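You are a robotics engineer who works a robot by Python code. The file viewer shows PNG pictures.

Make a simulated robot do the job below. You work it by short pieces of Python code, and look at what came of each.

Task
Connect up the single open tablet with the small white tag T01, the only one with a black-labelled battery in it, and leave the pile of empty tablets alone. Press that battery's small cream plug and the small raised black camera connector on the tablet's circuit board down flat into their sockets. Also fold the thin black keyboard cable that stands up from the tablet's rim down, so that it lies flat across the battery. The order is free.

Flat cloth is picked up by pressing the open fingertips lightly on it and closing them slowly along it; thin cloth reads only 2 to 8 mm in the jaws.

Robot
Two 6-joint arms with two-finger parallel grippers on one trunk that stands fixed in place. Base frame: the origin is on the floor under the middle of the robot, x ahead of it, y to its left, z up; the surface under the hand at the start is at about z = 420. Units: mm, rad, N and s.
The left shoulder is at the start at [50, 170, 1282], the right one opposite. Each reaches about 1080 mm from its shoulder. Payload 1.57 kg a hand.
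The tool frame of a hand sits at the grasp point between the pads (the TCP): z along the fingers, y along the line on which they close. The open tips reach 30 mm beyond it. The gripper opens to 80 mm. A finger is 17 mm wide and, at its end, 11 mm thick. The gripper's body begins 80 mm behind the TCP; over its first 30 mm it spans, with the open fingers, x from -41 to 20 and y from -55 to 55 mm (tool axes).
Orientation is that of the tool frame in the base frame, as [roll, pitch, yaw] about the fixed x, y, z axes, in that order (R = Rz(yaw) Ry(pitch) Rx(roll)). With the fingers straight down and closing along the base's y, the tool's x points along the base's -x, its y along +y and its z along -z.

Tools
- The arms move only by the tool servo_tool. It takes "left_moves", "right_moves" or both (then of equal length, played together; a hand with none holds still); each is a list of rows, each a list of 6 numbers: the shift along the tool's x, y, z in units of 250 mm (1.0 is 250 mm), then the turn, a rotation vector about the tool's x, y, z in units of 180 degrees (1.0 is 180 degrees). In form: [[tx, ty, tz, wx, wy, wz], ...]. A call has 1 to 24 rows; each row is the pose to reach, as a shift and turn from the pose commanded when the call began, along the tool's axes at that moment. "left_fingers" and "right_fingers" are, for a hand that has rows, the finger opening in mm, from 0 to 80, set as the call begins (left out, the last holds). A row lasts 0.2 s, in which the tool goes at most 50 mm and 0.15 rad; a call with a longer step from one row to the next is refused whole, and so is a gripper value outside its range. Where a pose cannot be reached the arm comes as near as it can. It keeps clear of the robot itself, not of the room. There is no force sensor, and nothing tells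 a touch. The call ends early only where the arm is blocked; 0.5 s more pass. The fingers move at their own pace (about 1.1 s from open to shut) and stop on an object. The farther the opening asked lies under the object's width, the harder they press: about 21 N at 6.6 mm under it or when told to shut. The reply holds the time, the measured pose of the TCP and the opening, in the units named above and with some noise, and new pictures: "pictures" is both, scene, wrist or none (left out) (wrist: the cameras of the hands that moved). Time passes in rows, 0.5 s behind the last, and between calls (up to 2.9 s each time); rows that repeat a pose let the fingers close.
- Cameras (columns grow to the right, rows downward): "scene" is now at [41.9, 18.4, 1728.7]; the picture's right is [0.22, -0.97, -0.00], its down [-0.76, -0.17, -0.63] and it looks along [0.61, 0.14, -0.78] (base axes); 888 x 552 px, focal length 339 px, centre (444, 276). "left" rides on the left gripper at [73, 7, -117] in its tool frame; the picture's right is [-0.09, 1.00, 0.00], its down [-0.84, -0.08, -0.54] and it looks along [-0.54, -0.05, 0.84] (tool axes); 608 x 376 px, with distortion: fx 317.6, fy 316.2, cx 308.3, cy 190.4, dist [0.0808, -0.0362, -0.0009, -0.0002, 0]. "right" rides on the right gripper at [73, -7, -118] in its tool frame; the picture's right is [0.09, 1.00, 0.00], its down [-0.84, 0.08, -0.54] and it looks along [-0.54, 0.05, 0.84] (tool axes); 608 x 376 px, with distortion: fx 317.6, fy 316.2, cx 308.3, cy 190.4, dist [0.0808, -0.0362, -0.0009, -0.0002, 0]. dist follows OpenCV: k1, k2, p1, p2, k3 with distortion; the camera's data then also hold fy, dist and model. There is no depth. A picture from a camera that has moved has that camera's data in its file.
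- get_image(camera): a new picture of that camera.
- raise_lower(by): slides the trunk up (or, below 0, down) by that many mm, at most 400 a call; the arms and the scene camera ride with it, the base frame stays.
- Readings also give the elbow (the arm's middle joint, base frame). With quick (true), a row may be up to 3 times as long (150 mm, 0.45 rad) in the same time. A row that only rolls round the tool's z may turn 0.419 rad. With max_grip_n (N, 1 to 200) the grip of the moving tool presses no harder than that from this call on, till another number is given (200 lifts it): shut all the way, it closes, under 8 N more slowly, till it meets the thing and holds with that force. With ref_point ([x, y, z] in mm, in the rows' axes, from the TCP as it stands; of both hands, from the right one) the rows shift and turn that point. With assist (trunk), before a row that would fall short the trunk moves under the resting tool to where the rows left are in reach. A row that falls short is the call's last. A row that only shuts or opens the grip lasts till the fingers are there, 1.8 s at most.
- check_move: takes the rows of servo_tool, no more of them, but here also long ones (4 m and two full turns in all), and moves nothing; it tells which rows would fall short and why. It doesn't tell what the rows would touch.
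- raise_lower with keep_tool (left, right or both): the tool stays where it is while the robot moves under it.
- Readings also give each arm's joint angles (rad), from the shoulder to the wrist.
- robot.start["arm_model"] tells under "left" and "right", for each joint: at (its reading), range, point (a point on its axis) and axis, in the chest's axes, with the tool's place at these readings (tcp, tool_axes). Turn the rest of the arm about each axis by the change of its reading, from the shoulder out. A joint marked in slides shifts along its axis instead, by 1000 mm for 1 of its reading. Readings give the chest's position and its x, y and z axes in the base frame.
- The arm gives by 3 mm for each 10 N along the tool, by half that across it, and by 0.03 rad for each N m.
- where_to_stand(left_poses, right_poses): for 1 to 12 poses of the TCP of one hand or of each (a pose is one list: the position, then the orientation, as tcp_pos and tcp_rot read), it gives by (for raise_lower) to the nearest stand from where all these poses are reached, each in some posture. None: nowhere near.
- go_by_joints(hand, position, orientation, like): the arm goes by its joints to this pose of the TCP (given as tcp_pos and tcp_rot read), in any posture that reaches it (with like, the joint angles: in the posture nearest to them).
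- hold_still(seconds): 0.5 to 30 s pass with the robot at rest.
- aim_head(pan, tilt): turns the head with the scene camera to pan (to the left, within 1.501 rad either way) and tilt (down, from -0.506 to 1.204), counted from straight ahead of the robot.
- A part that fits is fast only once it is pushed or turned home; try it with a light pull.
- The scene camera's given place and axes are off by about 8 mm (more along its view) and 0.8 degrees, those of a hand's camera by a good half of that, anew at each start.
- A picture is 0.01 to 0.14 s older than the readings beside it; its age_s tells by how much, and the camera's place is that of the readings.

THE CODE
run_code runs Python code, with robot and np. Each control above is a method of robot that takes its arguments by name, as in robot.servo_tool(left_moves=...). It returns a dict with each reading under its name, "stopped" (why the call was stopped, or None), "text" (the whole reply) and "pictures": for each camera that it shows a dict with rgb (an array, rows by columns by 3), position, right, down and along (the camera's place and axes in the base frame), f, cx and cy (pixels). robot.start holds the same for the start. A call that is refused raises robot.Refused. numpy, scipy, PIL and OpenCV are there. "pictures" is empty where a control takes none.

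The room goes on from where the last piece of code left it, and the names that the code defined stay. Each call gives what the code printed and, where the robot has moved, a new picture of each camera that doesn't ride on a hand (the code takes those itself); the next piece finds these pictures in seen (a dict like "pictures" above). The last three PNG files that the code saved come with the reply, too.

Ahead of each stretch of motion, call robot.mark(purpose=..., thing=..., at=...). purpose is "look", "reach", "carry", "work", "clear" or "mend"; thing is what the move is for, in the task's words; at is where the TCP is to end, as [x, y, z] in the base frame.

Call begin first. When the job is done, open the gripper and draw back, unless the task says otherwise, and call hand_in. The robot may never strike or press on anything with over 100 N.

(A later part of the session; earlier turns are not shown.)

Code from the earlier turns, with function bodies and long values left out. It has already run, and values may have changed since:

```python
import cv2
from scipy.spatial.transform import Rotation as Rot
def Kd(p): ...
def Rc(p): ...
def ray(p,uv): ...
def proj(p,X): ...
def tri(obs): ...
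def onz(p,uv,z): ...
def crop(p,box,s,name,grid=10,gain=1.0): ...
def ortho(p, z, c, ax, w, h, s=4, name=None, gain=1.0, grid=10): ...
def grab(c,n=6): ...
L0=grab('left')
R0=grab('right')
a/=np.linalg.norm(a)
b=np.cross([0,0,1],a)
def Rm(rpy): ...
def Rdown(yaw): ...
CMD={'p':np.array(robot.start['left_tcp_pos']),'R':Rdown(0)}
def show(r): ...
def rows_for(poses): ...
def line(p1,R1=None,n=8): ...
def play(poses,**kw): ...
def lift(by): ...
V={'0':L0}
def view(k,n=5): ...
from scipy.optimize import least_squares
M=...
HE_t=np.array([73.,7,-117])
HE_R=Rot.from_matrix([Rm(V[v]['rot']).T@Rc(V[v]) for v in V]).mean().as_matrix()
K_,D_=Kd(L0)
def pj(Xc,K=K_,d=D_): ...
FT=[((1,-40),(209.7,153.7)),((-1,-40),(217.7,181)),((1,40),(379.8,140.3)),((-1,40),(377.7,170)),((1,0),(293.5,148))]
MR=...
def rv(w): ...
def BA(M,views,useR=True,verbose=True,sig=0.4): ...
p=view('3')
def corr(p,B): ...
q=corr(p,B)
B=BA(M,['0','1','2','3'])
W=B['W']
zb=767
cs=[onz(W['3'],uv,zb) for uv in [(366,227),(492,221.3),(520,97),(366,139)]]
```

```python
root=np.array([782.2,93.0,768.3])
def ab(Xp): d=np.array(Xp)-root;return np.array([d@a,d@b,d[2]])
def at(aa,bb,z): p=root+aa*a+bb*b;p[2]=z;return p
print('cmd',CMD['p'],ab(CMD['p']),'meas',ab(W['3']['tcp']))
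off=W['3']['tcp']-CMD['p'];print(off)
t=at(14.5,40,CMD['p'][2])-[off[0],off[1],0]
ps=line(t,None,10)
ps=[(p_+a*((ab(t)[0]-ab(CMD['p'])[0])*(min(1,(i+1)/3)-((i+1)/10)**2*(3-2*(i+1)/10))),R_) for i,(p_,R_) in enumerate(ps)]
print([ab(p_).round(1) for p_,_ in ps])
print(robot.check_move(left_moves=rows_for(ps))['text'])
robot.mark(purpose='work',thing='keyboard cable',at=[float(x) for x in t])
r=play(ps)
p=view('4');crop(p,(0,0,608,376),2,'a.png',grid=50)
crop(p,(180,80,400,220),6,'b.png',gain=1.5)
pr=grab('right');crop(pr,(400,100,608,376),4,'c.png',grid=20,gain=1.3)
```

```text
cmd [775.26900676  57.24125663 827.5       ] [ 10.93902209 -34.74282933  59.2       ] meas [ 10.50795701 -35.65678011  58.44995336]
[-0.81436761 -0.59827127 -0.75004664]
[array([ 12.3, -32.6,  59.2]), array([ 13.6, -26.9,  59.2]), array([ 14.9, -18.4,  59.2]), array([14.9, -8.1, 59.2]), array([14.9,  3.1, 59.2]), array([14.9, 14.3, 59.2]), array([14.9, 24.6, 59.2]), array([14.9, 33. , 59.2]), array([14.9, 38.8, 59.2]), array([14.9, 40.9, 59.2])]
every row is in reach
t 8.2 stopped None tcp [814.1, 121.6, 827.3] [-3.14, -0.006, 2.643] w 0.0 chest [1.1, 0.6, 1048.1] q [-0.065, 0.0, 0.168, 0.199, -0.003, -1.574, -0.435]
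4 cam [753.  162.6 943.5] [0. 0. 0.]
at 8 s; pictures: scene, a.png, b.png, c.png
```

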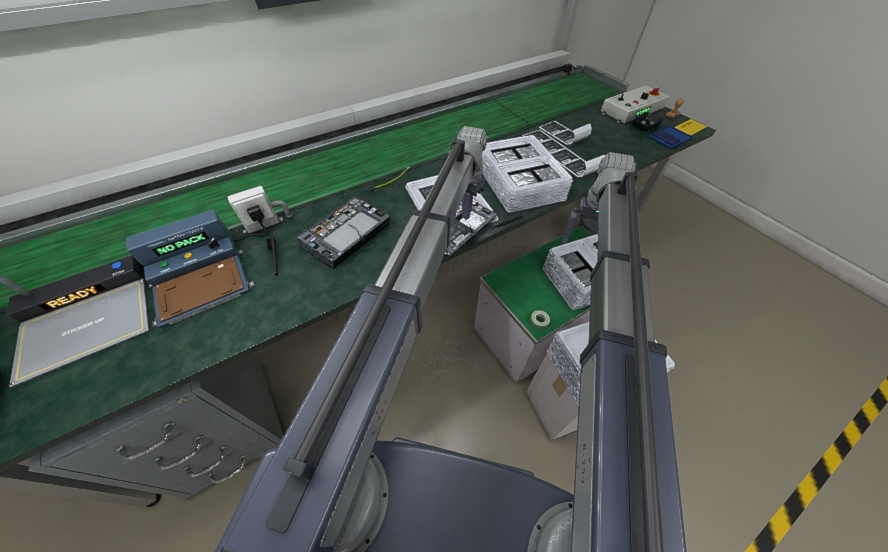

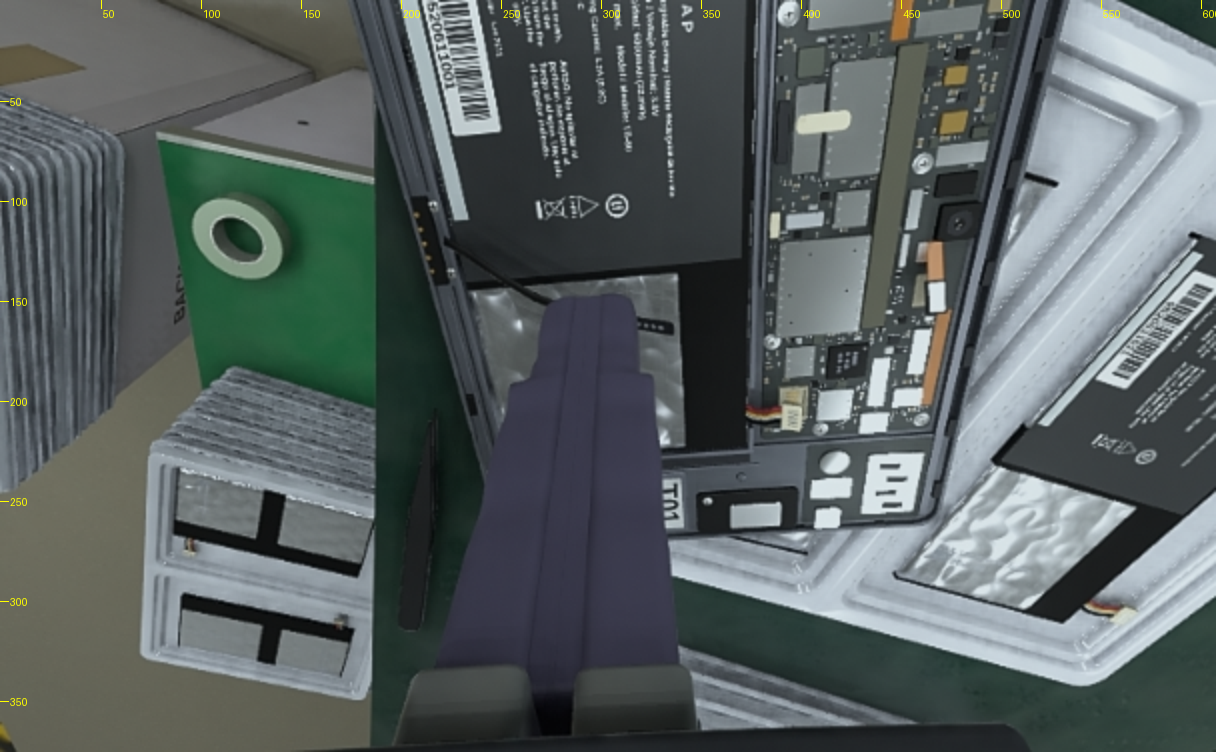

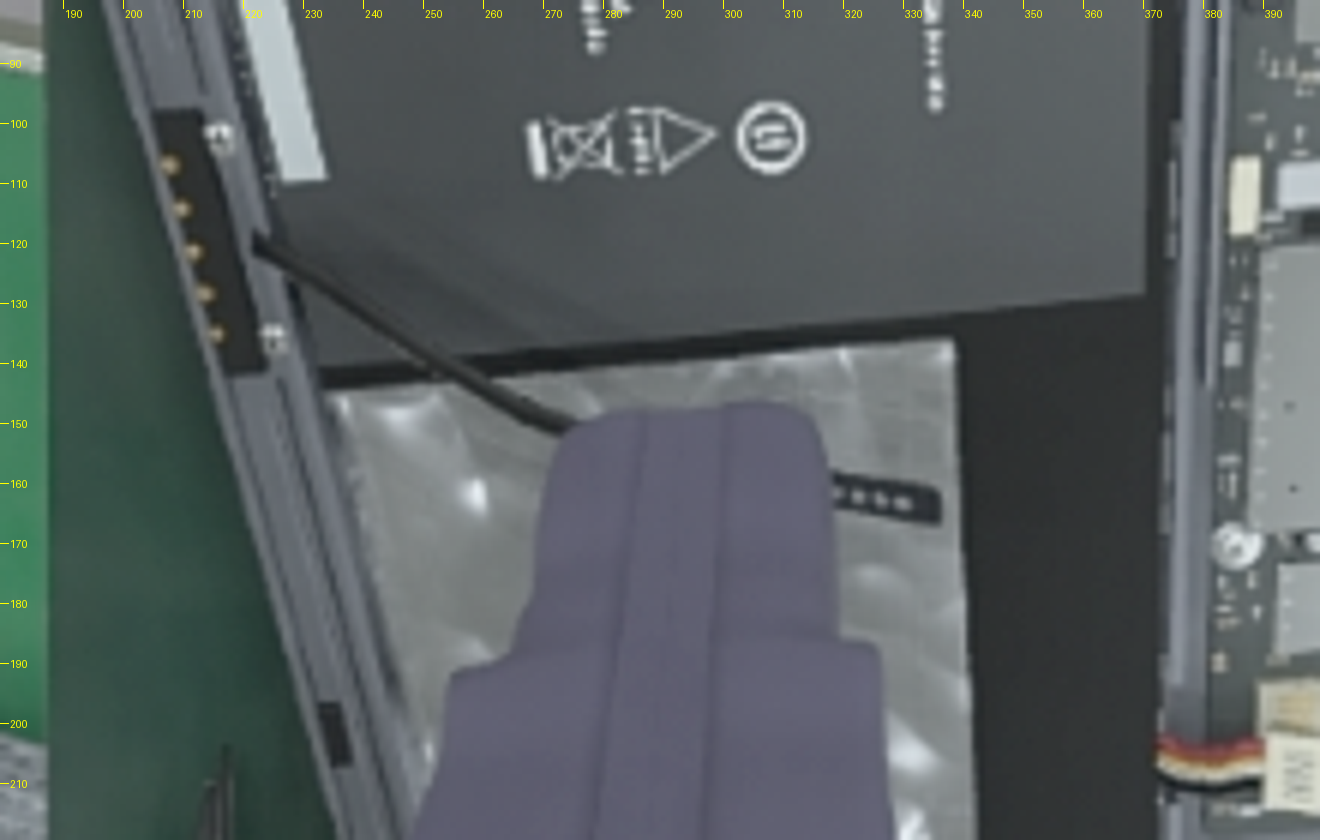

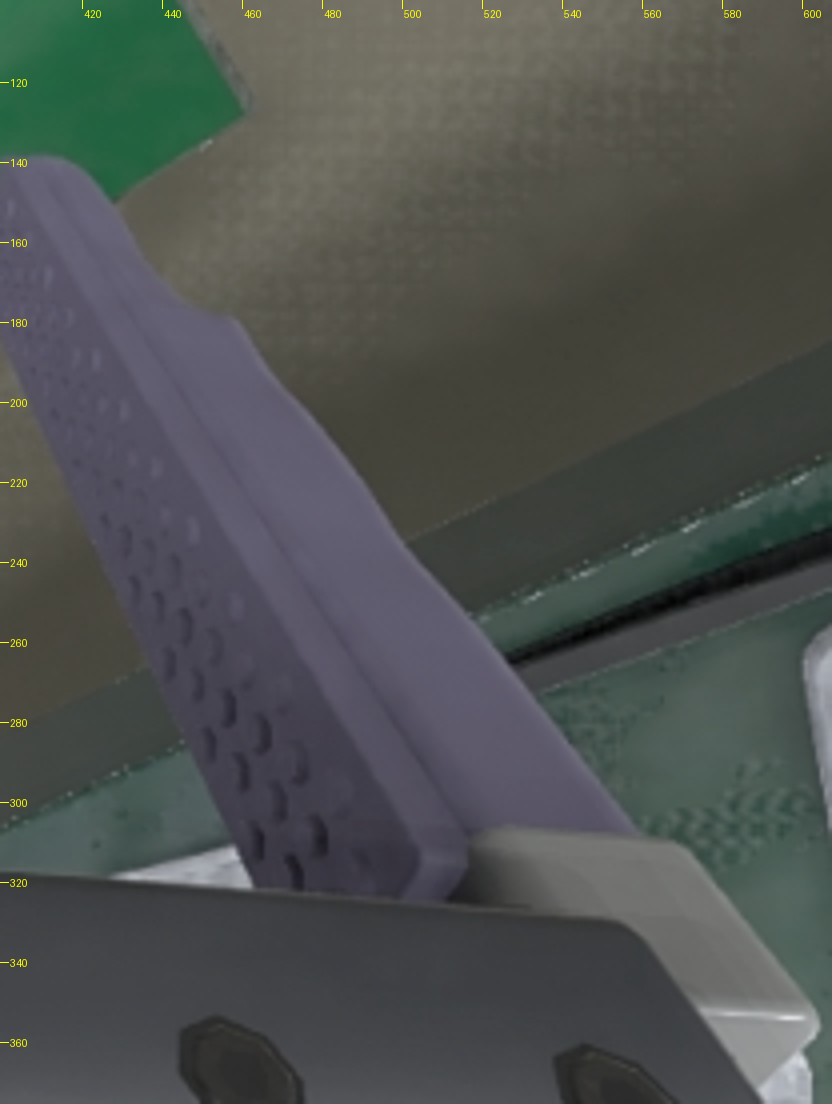

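```python
q=corr(V['4'],B)
for k in B['X']: print(k,proj(q,B['X'][k]).round(1))
crop(V['4'],(365,70,505,230),8,'a.png',gain=1.2)
crop(V['3'],(400,60,540,230),7,'b.png',gain=1.2)
crop(V['4'],(290,80,400,270),6,'c.png',gain=1.2)
```

```text
chip [[423.5 181.2]]
conn [[468.8 149.5]]
croot [[221.4 121.9]]
ctip [[222.  216.6]]
h1 [[405.3 128. ]]
h2 [[423.9 145.9]]
lens [[479.8 111.6]]
p1 [[215.2 103.6]]
p2 [[224.5 136.9]]
plug [[397.  209.1]]
s1 [[258.1 268.9]]
s2 [[314.5 254.2]]
s3 [[353.7 251. ]]
s4 [[410.3 215.2]]
s5 [[460.5 210.6]]
s6 [[385.7 171.5]]
s7 [[263.1 246.2]]
sA [[461.5  82.8]]
at 8 s; pictures: a.png, b.png, c.png
```

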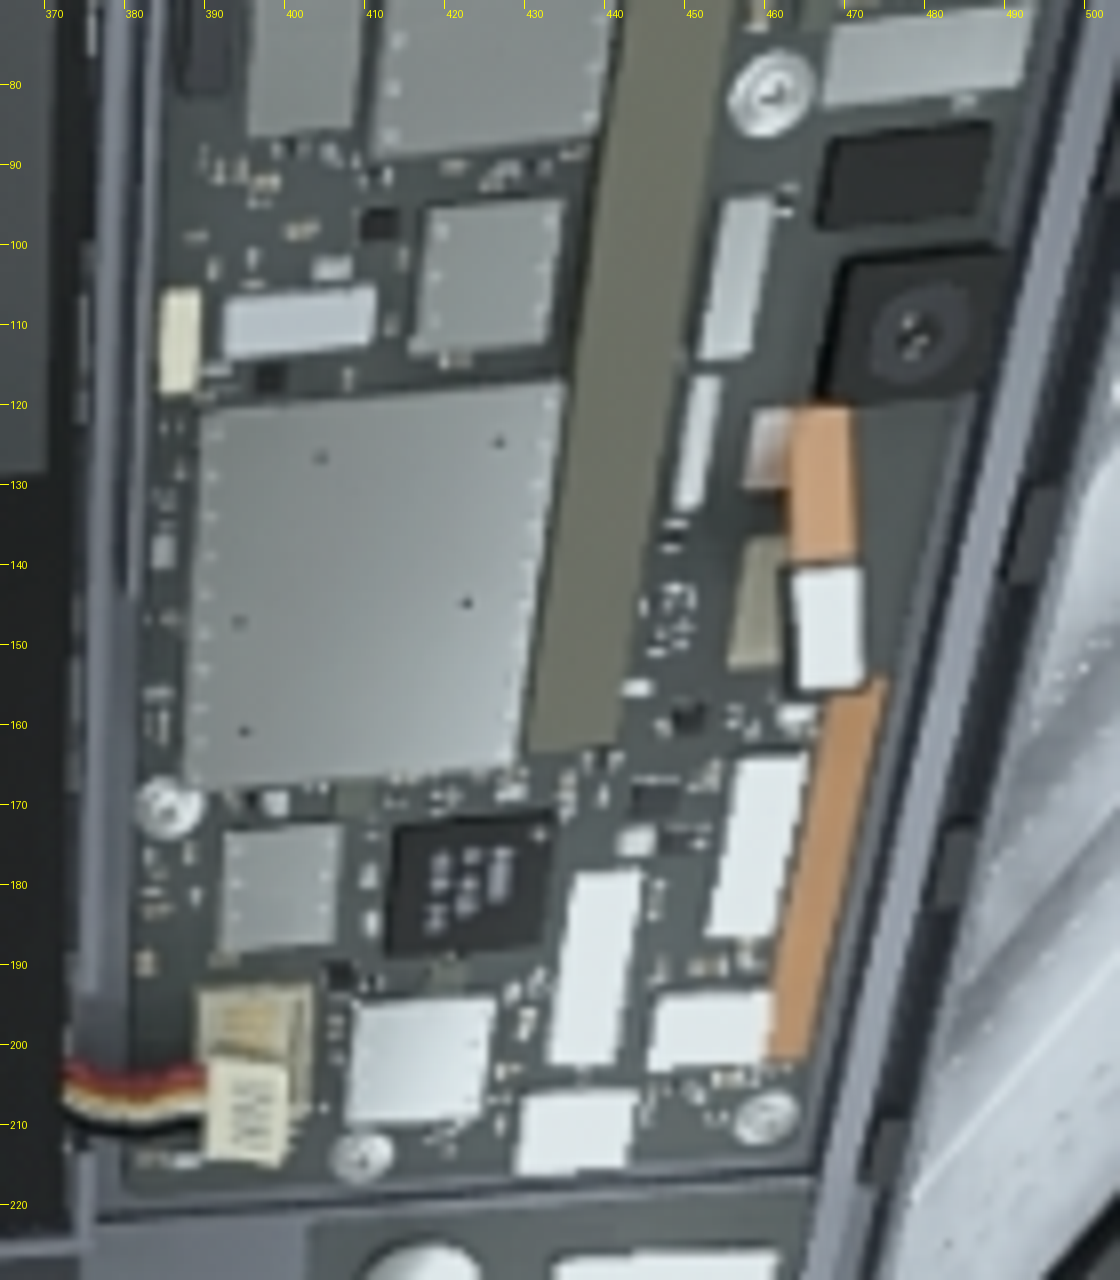

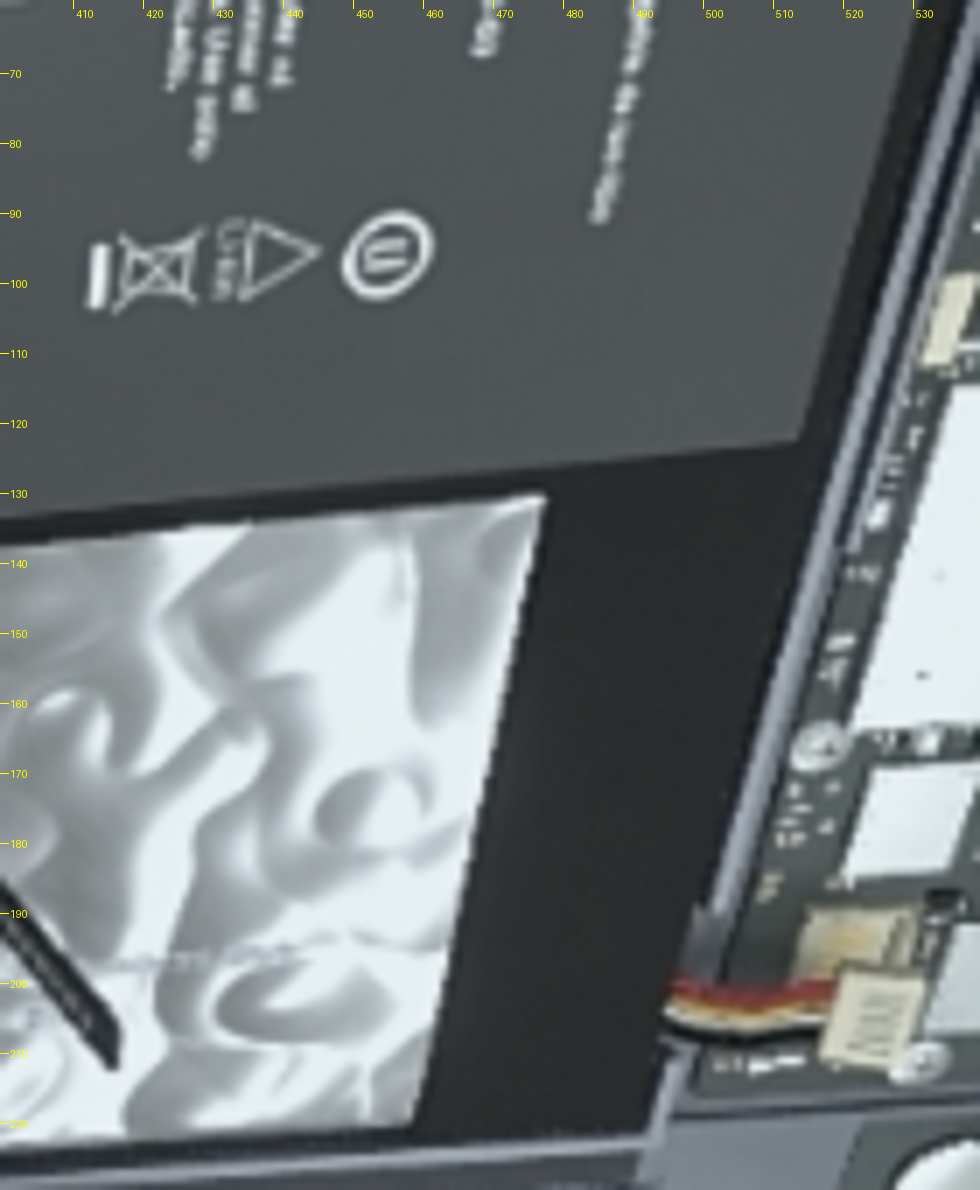

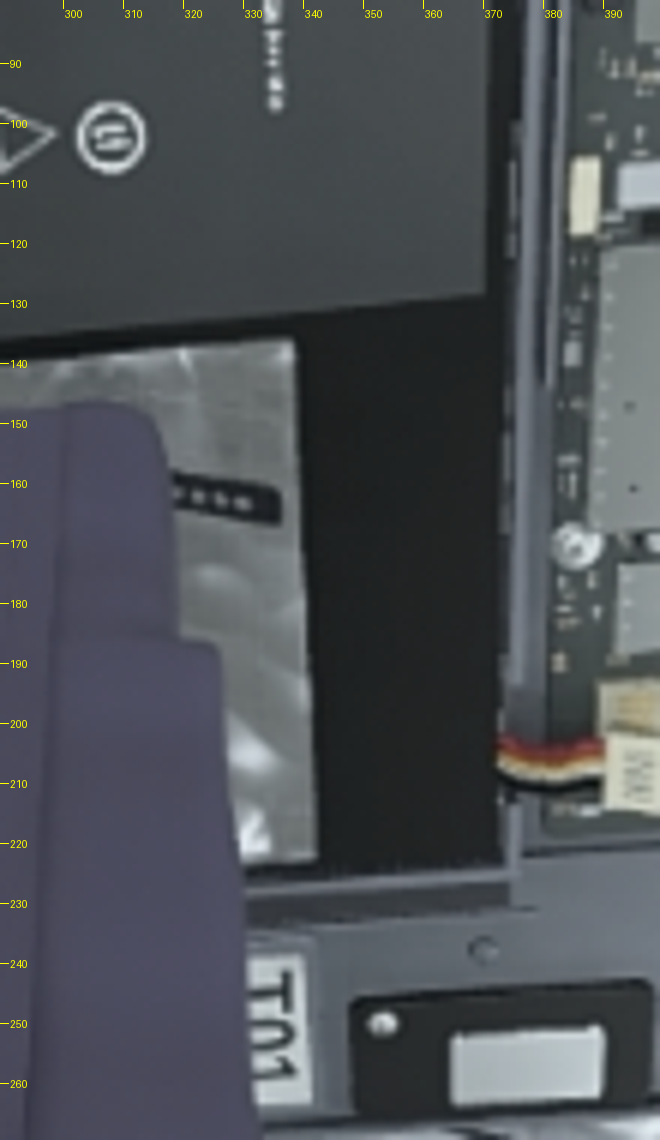

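```python
M['4']=dict(sA=(461,81.1),lens=(479,111.4),conn=(468.1,148),h1=(404.6,126.8),h2=(422.9,144.9),s6=(385.8,170.3),chip=(423,180.3),s4=(409.9,214.1),s5=(460.1,209.1),plug=(395.3,208.5),p1=(216.2,102.3),p2=(225,136),logo=(308,102.3),foil=(338.5,136),lab=(370.5,128.5),croot=(222.5,120),foil2=(342.5,222.7),s3=(353.2,250))
M['3'].update(logo=(454.8,95.9),foil=(477.6,130),lab=(513.8,122.4),foil2=(458.6,220.2))
M['0'].update(logo=(277,66.5),foil=(283.3,88));M['1'].update(logo=(375.6,35.9),foil=(388.8,54.1))
B=BA(M,['0','1','2','3','4']);W=B['W'];X=B['X']
print(ab(W['4']['tcp']),CMD['p'])
for k in X: print(k,ab(X[k]).round(1))
```

```text
cost 28.793636607929855 150 he [-1.9  5.7  9.3] [ 0.1   0.09 -0.38] w -0.71 sd [0.5 0.5 0.6] [0.14 0.16 0.16] right [ 2.9 -2.6 -1.7] [-0.15 -0.48  0.07]
0 [ 793.   170.1 1061. ] [-0.1 -0.5 -0.2] [-0.4  0.1 -0.5]
1 [ 775.1   56.7 1060.6] [0.2 0.6 0.3] [ 0.6 -0.3  1.2]
2 [774.4  56.8 929.8] [-0.2 -0.5  0. ] [-0.2  0.1  0. ]
3 [774.2  56.6 826.5] [-0.3  0.5 -0.4] [-0.1  0.2 -0.5]
4 [813.8 121.7 827. ] [0.3 0.  0.4] [-0.  -0.1 -0. ]
chip [880.8 169.8 764.2] [0.9 0.6 1.3]
conn [868.6 197.7 772.9] [1.  0.7 1.6]
croot [782.9  93.3 767.2] [0.7 0.6 1.5]
ctip [802.5  95.9 833.3] [0.7 0.6 1.2]
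foil [826.  141.7 765.5] [0.7 0.5 1.3]
foil2 [882.2 111.7 764.8] [1.1 0.6 1.4]
h1 [842.  174.8 765.3] [0.8 0.6 1.3]
h2 [857.7 178.9 765.4] [0.9 0.6 1.3]
lab [832.1 158.7 765.8] [0.8 0.6 1.3]
lens [854.4 210.3 767.5] [1.  0.7 1.8]
logo [800.5 137.7 766.1] [0.7 0.5 1.3]
p1 [773.8  97.1 766.7] [0.6 0.5 1.3]
p2 [790.5  88.2 766.6] [0.6 0.5 1.2]
plug [885.6 147.6 771.5] [0.9 0.6 1.3]
s1 [884.1  37.8 765.3] [0.9 0.7 1.3]
s2 [894.3  81.1 765.9] [0.9 0.7 1.3]
s3 [907.  106.  765.8] [0.9 0.7 1.2]
s4 [901.6 152.3 763.1] [0.9 0.7 1.3]
s5 [915.6 180.9 763. ] [1.  0.7 1.3]
s6 [862.5 153.7 763.1] [0.8 0.6 1.3]
s7 [868.9  53.9 764.2] [0.8 0.7 1.3]
sA [835.9 208.6 763.6] [1.  0.7 1.9]
tips [array([ 0.3, -0.1]), array([0.3, 0.5]), array([-0.8,  0.4]), array([ 0.1, -0.1]), array([ 0.1, -0.5])]
[14.11872474 40.34122507 58.74187782] [814.81713702 121.86192033 827.5       ]
chip [ 50.1 114.5  -4.1]
conn [ 26.1 133.3   4.6]
croot [ 0.4  0.6 -1.1]
ctip [16.5 12.2 65. ]
foil [15.4 63.7 -2.8]
foil2 [79.  64.  -3.5]
h1 [ 13.6 100.4  -3. ]
h2 [ 25.5 111.5  -2.9]
lab [12.6 81.5 -2.5]
lens [  7.6 137.5  -0.8]
logo [-5.2 48.  -2.2]
p1 [-9.4 -0.4 -1.6]
p2 [ 9.6 -0.3 -1.7]
plug [64.9 97.2  3.2]
s1 [115.9  -0.   -3. ]
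s2 [104.2  42.9  -2.4]
s3 [103.6  70.9  -2.5]
s4 [ 76.7 109.   -5.2]
s5 [ 75.4 140.8  -5.3]
s6 [41.7 91.6 -5.2]
s7 [94.9  6.9 -4.1]
sA [ -7.8 127.2  -4.7]
at 8 s; pictures: none, as the robot has not moved
```

```python
robot.mark(purpose='work',thing='keyboard cable',at=[814.,122.,795.])
r=lift(-32.5)
p=view('5');crop(p,(0,0,608,376),2,'a.png',grid=50)
crop(p,(170,90,400,230),6,'b.png',gain=1.5)
q=corr(p,B)
for k in B['X']: print(k,proj(q,B['X'][k]).round(1))
crop(p,(380,95,540,260),7,'c.png',gain=1.2)
```

```text
t 9.4 stopped the arm was blocked; the commanded pose is now the measured one tcp [816.0, 121.1, 800.6] [3.139, -0.005, 2.643] w 12.9 chest [0.4, -0.3, 1020.0] q [-0.065, 0.0, 0.168, 0.199, -0.003, -1.574, -0.435]
time: 9.4
left_tcp_pos: [816.0, 121.1, 800.6]
left_tcp_rot: [3.139, -0.005, 2.643]
left_gripper_width: 12.9
left_joint angles: [-0.065, 0.0, 0.168, 0.199, -0.003, -1.574, -0.435]
left_elbow: [714.4, 127.2, 1022.0]
right_tcp_pos: [779.3, -219.0, 799.2]
right_tcp_rot: [-3.141, -0.003, 3.142]
right_gripper_width: 80.1
right_joint angles: [0.066, 0.0, 0.143, 0.188, 0.0, -1.571, -0.068]
right_elbow: [679.5, -211.8, 1020.0]
trunk travel left (down, up): [-525.0, 445.0]
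chest position: [0.4, -0.3, 1020.0]
chest axes: [[1.0, 0.0001, -0.0003], [-0.0001, 1.0, 0.0], [0.0003, 0.0, 1.0]]
head pan, tilt: [0.227, 0.892]
stopped: the arm was blocked; the commanded pose is now the measured one
5 cam [753.8 161.7 916.6] [0.4 1.3 0.4]
chip [[438.  202.8]]
conn [[492.4 169.1]]
croot [[207.7 137.8]]
ctip [[201.3 262.2]]
foil [[342.3 154.4]]
foil2 [[346.1 248.6]]
h1 [[418.6 144.5]]
h2 [[439.2 164.4]]
lab [[379.1 146.4]]
lens [[505.9 127. ]]
logo [[307.1 117.2]]
p1 [[200.1 117.3]]
p2 [[211.3 154.8]]
plug [[407.  234.4]]
s1 [[251.7 296.6]]
s2 [[314.4 281. ]]
s3 [[358.1 277.6]]
s4 [[422.  239.2]]
s5 [[478.9 234.2]]
s6 [[395.4 191.9]]
s7 [[256.9 272.5]]
sA [[485.4  92.8]]
at 10 s; pictures: scene, a.png, b.png, c.png
```

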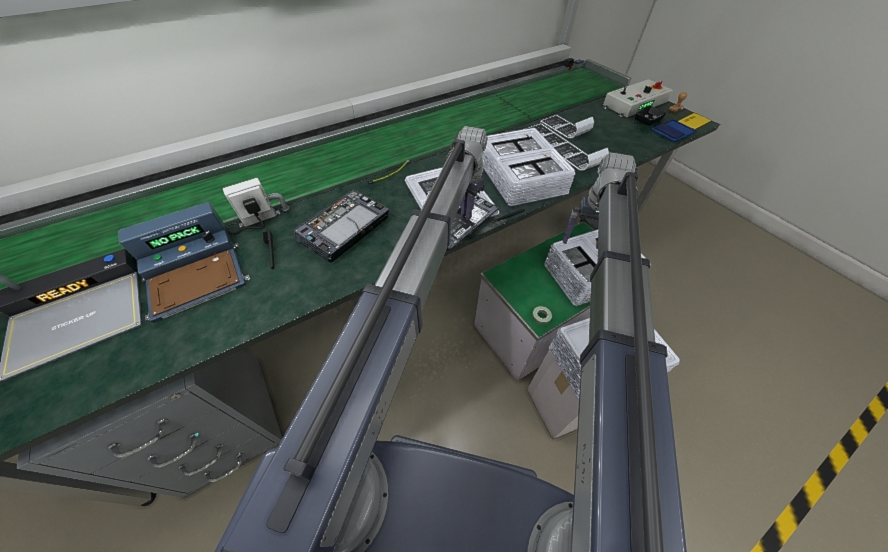

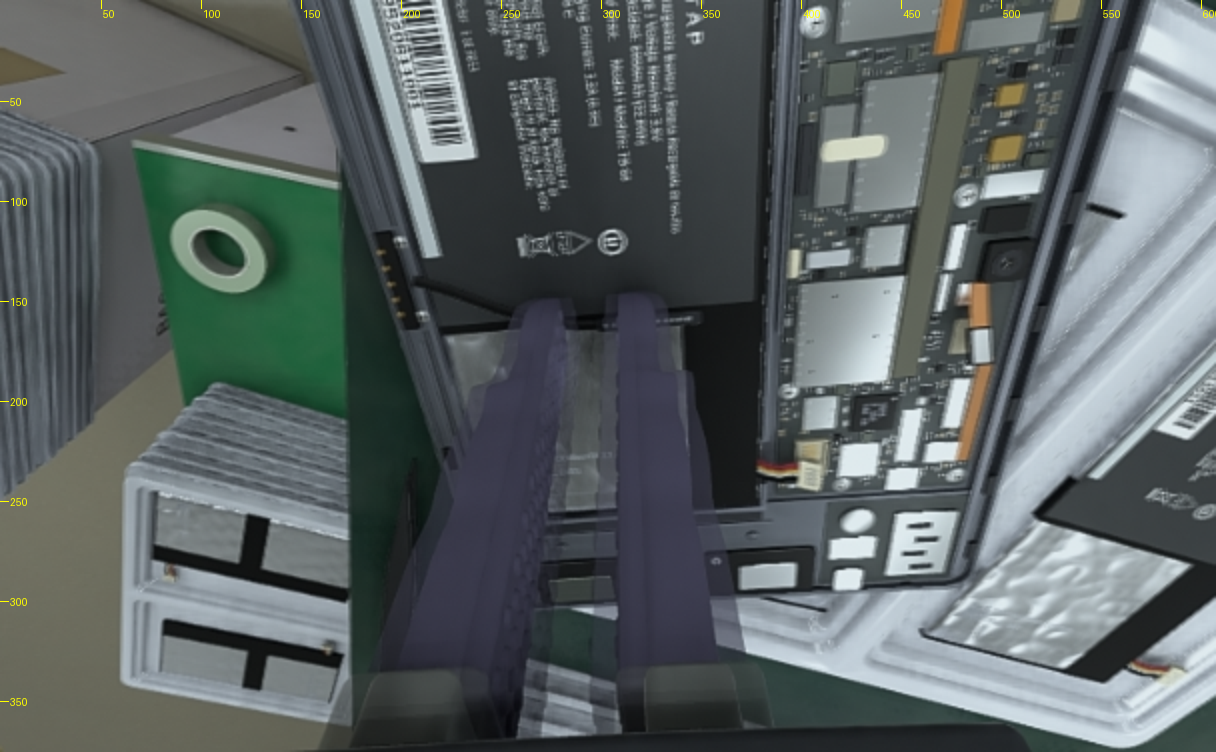

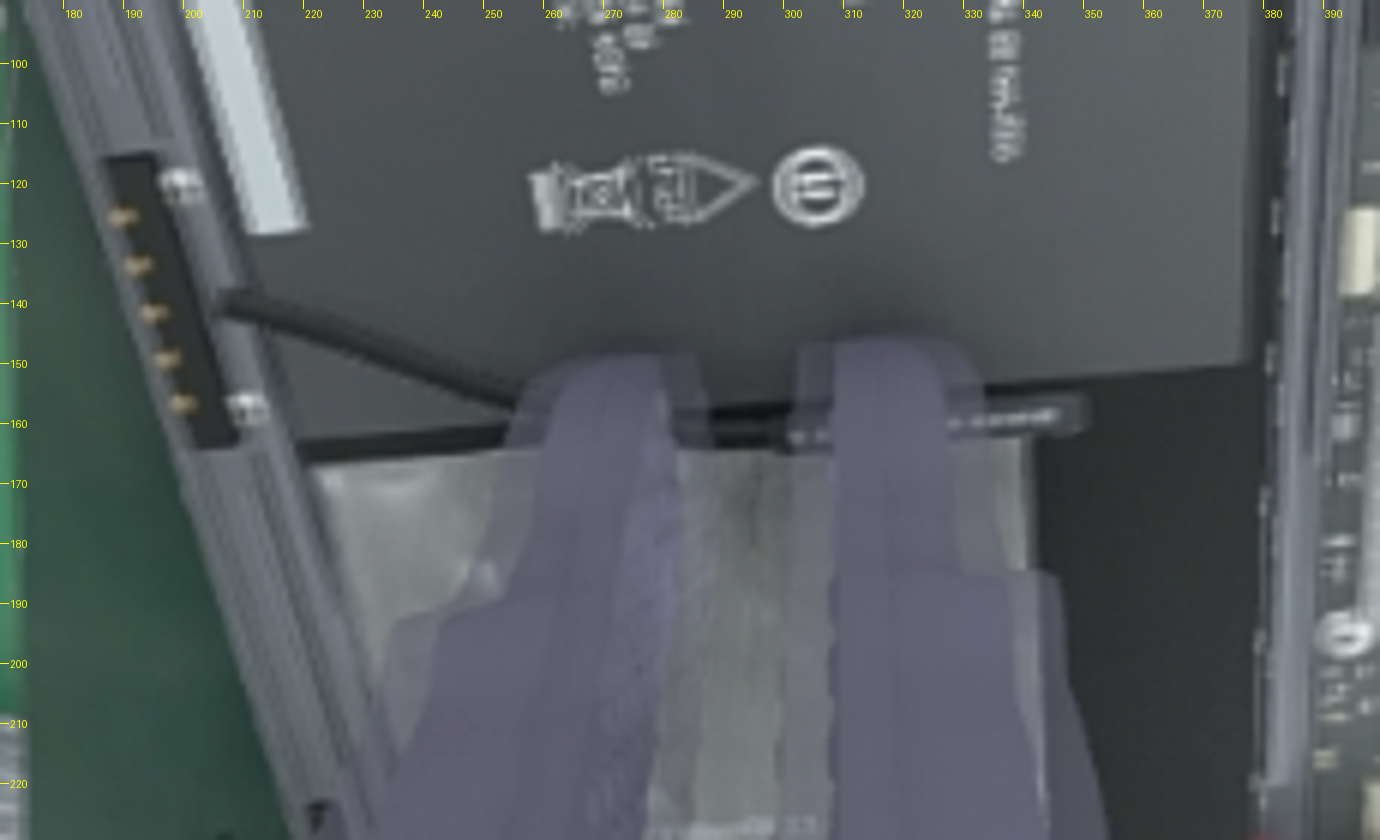

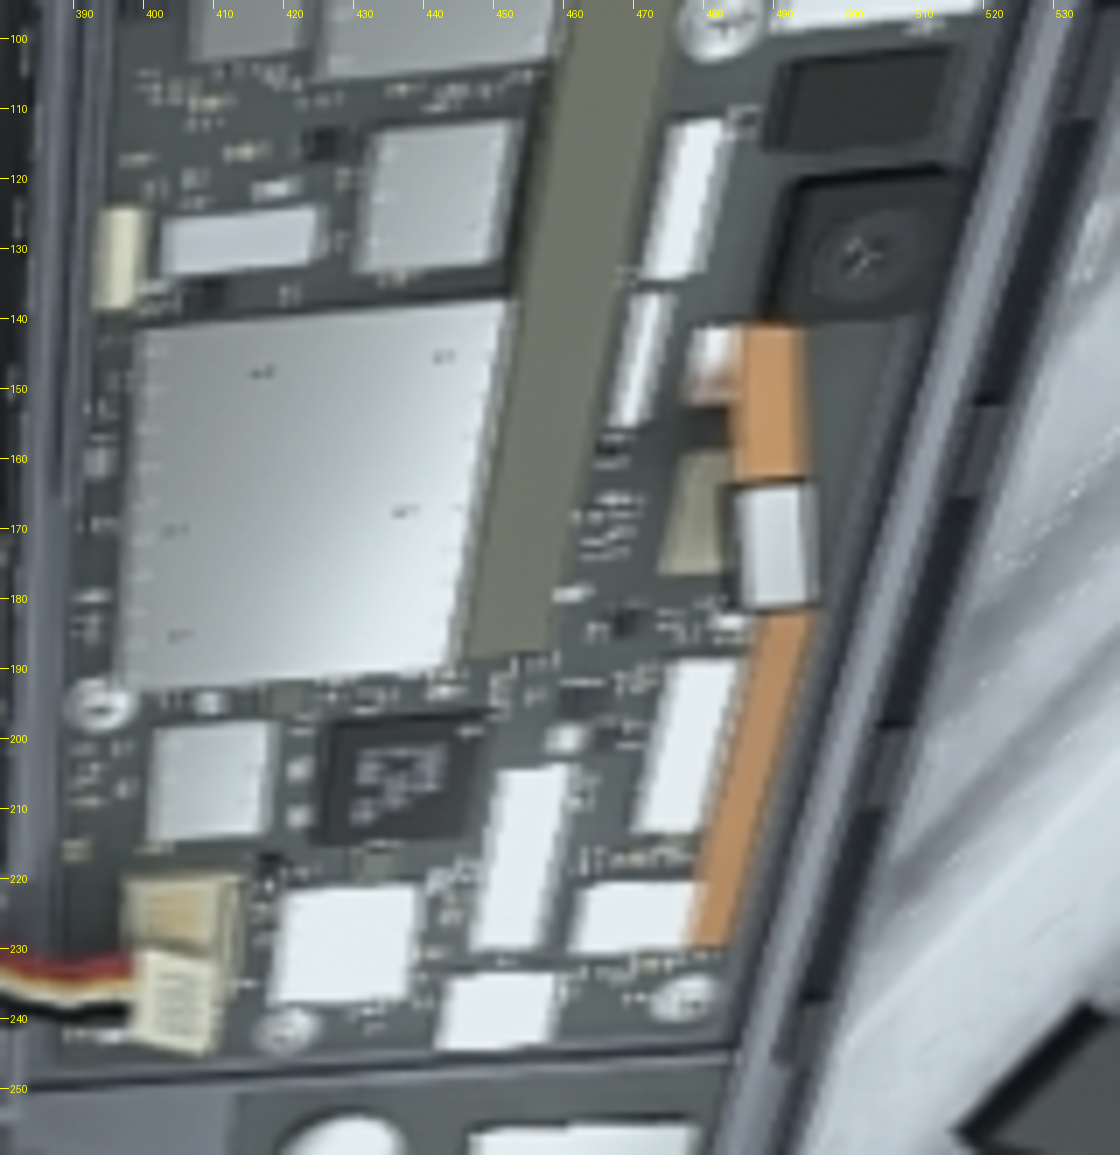

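```python
ps_=[robot.get_image(camera='left')['pictures']['left'] for i in range(3)]
for p in ps_: print(p['position'],p['along'],p['age_s'])
p=view('5');crop(p,(0,0,608,376),2,'a.png',grid=50)
crop(p,(170,90,400,230),6,'b.png',gain=1.5)
crop(p,(380,95,540,260),7,'c.png',gain=1.2)
r=robot.check_move(left_moves=[[0,0,0,0,0,0]]);print(r['text'])
```

```text
[754.  160.9 916.8] [ 0.4468 -0.2977 -0.8437] 0.108
[754.  160.9 916.8] [ 0.4468 -0.2977 -0.8437] 0.108
[754.  160.9 916.8] [ 0.4468 -0.2977 -0.8437] 0.108
5 cam [754.  160.9 916.8] [0. 0. 0.]
every row is in reach
at 10 s; pictures: scene, a.png, b.png, c.png
```

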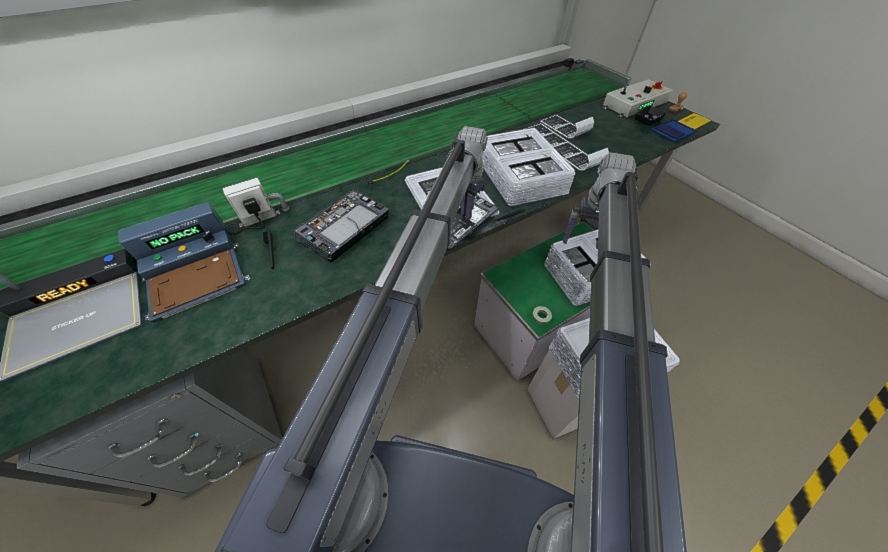

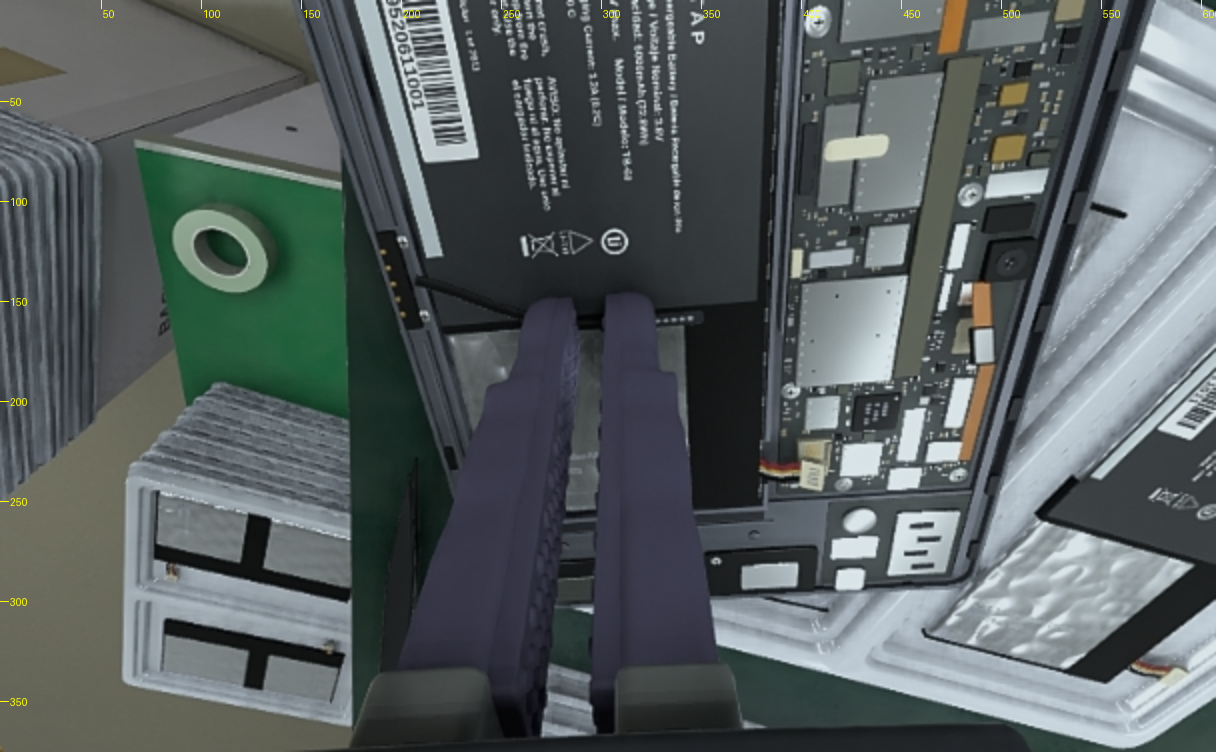

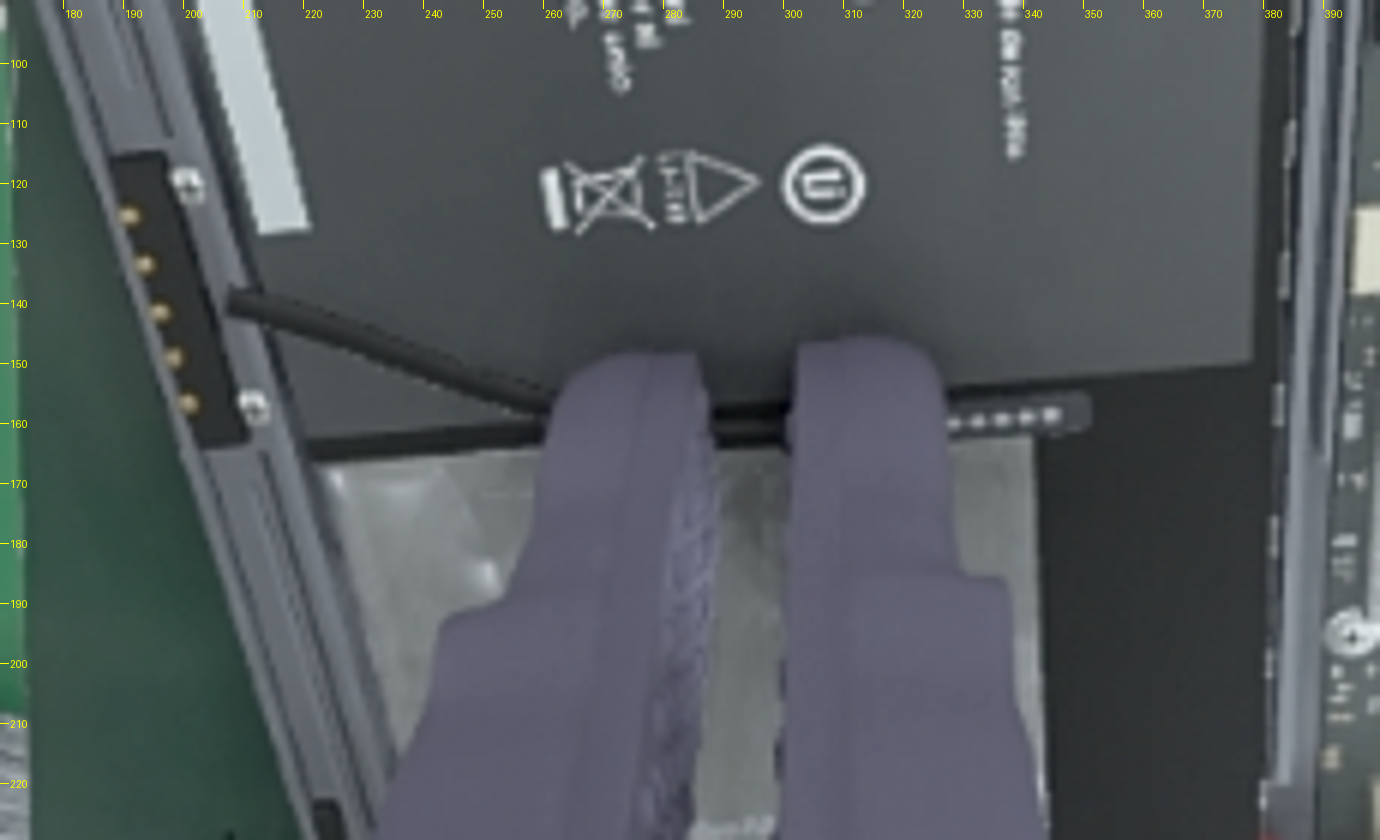

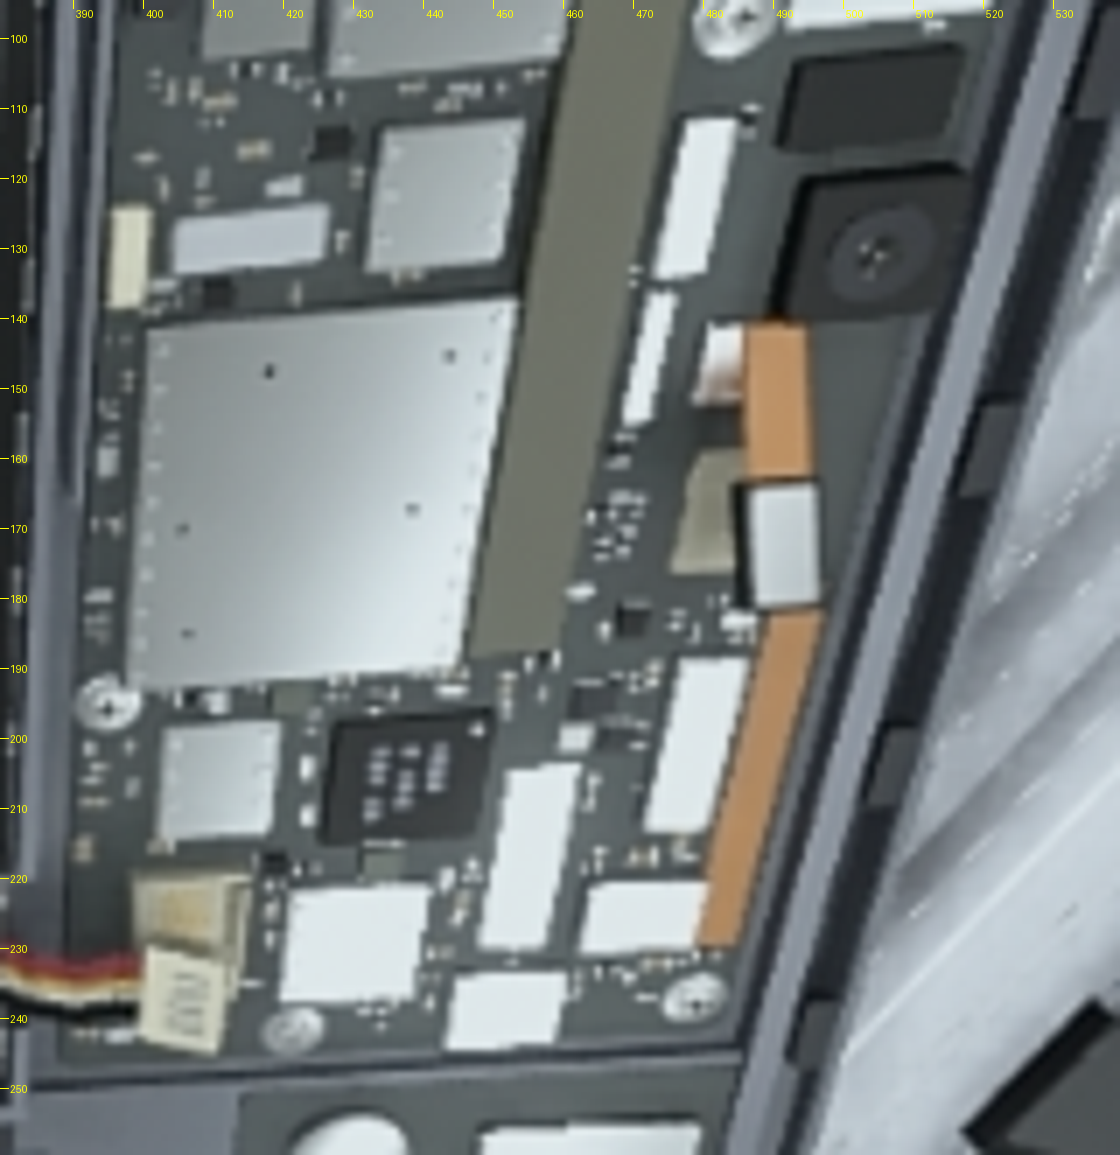

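```python
def cp(box,s,xy): return (box[0]+xy[0]/s-.5,box[1]+xy[1]/s-.5)
bb=(170,90);bc=(380,95)
M['5']=dict(p1=cp(bb,6,(188,185)),p2=cp(bb,6,(254,407)),logo=cp(bb,6,(824,184)),lab=cp(bb,6,(1253,360)),
 lens=cp(bc,7,(878,256)),conn=cp(bc,7,(785,545)),h1=cp(bc,7,(269,371)),h2=cp(bc,7,(412,510)),s6=cp(bc,7,(108,704)),chip=cp(bc,7,(406,776)),s4=cp(bc,7,(295,1029)),s5=cp(bc,7,(694,999)),plug=cp(bc,7,(182,999)))
def pnp(p,m,X,B):
    q=corr(p,B);ks=[k for k in m if k in X];Xs=np.array([X[k] for k in ks]);uv=np.array([m[k] for k in ks])
    R0_=Rc(q)
    def f(x): return np.r_[((pj((Xs-q['position']-x[:3])@(rv(x[3:])@R0_))-uv)/0.3).ravel(),x[3:]/0.01]
    s=least_squares(f,np.zeros(6),x_scale='jac',loss='soft_l1')
    Rcam=rv(s.x[3:])@R0_;c=q['position']+s.x[:3];Rt=Rcam@B['hR'].T;t=c-Rt@B['ht']
    q['position']=c;q['right'],q['down'],q['along']=Rcam.T;q['tcp']=t;q['Rt']=Rt;q['tip']=t+30*Rt[:,2]
    print('shift',s.x[:3].round(1),(1000*s.x[3:]).round(1),'rms',(np.sqrt(np.mean(s.fun[:-3]**2))*0.3).round(2),'tcp',t.round(1),'tip',q['tip'].round(1),'tip ab',ab(q['tip']).round(1))
    return q
q5=pnp(V['5'],M['5'],X,B);q4=pnp(V['4'],M['4'],X,B)
# far, static features
def track(pa,pb,uv,guess,r=9,sr=7):
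    A=cv2.cvtColor(pa['rgb'],cv2.COLOR_RGB2GRAY);Bb=cv2.cvtColor(pb['rgb'],cv2.COLOR_RGB2GRAY)
    p1,st,err=cv2.calcOpticalFlowPyrLK(A,Bb,np.float32([uv]),np.float32([guess]),winSize=(15,15),maxLevel=1,flags=cv2.OPTFLOW_USE_INITIAL_FLOW)
    return p1[0]
far={'ring':{'1':(205.5,80.5),'2':(187,98.5),'3':(167,117),'4':(119,118),'5':(110.5,122.5)},'boxc':{'1':(181,42),'2':(156.5,53),'3':(129,64.5),'4':(78.5,65.5),'5':(67.5,70)}}
for k,o in far.items():
    Xf,e=tri([(W[v],o[v]) for v in '1234']);print(k,Xf.round(1),np.round(e,1),proj(corr(V['5'],B),Xf).round(1),proj(q5,Xf).round(1),o['5'])
o4=ortho(q4,766,(840,170),b,330,260,3.5,'a.png',gain=1.3);o5=ortho(q5,766,(840,170),b,330,260,3.5,'b.png',gain=1.3)
```

```text
shift [-0.5  2.2  0.1] [-5.6  5.7 -0.5] rms 0.24 tcp [814.1 122.3 800.1] tip [813.8 122.3 770.1] tip ab [13.8 40.8  1.8]
shift [0.4 0.2 0.5] [-1.1  1.1 -0.1] rms 0.17 tcp [813.9 121.8 827.2] tip [813.7 121.9 797.2] tip ab [13.9 40.4 28.9]
ring [ 740.5 -188.5  431.2] [0.6 0.5 0.3 0.2] [[108.5 122.7]] [[111.4 123.8]] (110.5, 122.5)
boxc [ 654.7 -181.9  416.6] [0.5 0.3 0.7 0.2] [[65. 68.]] [[68.7 69.6]] (67.5, 70)
at 10 s; pictures: a.png, b.png
```

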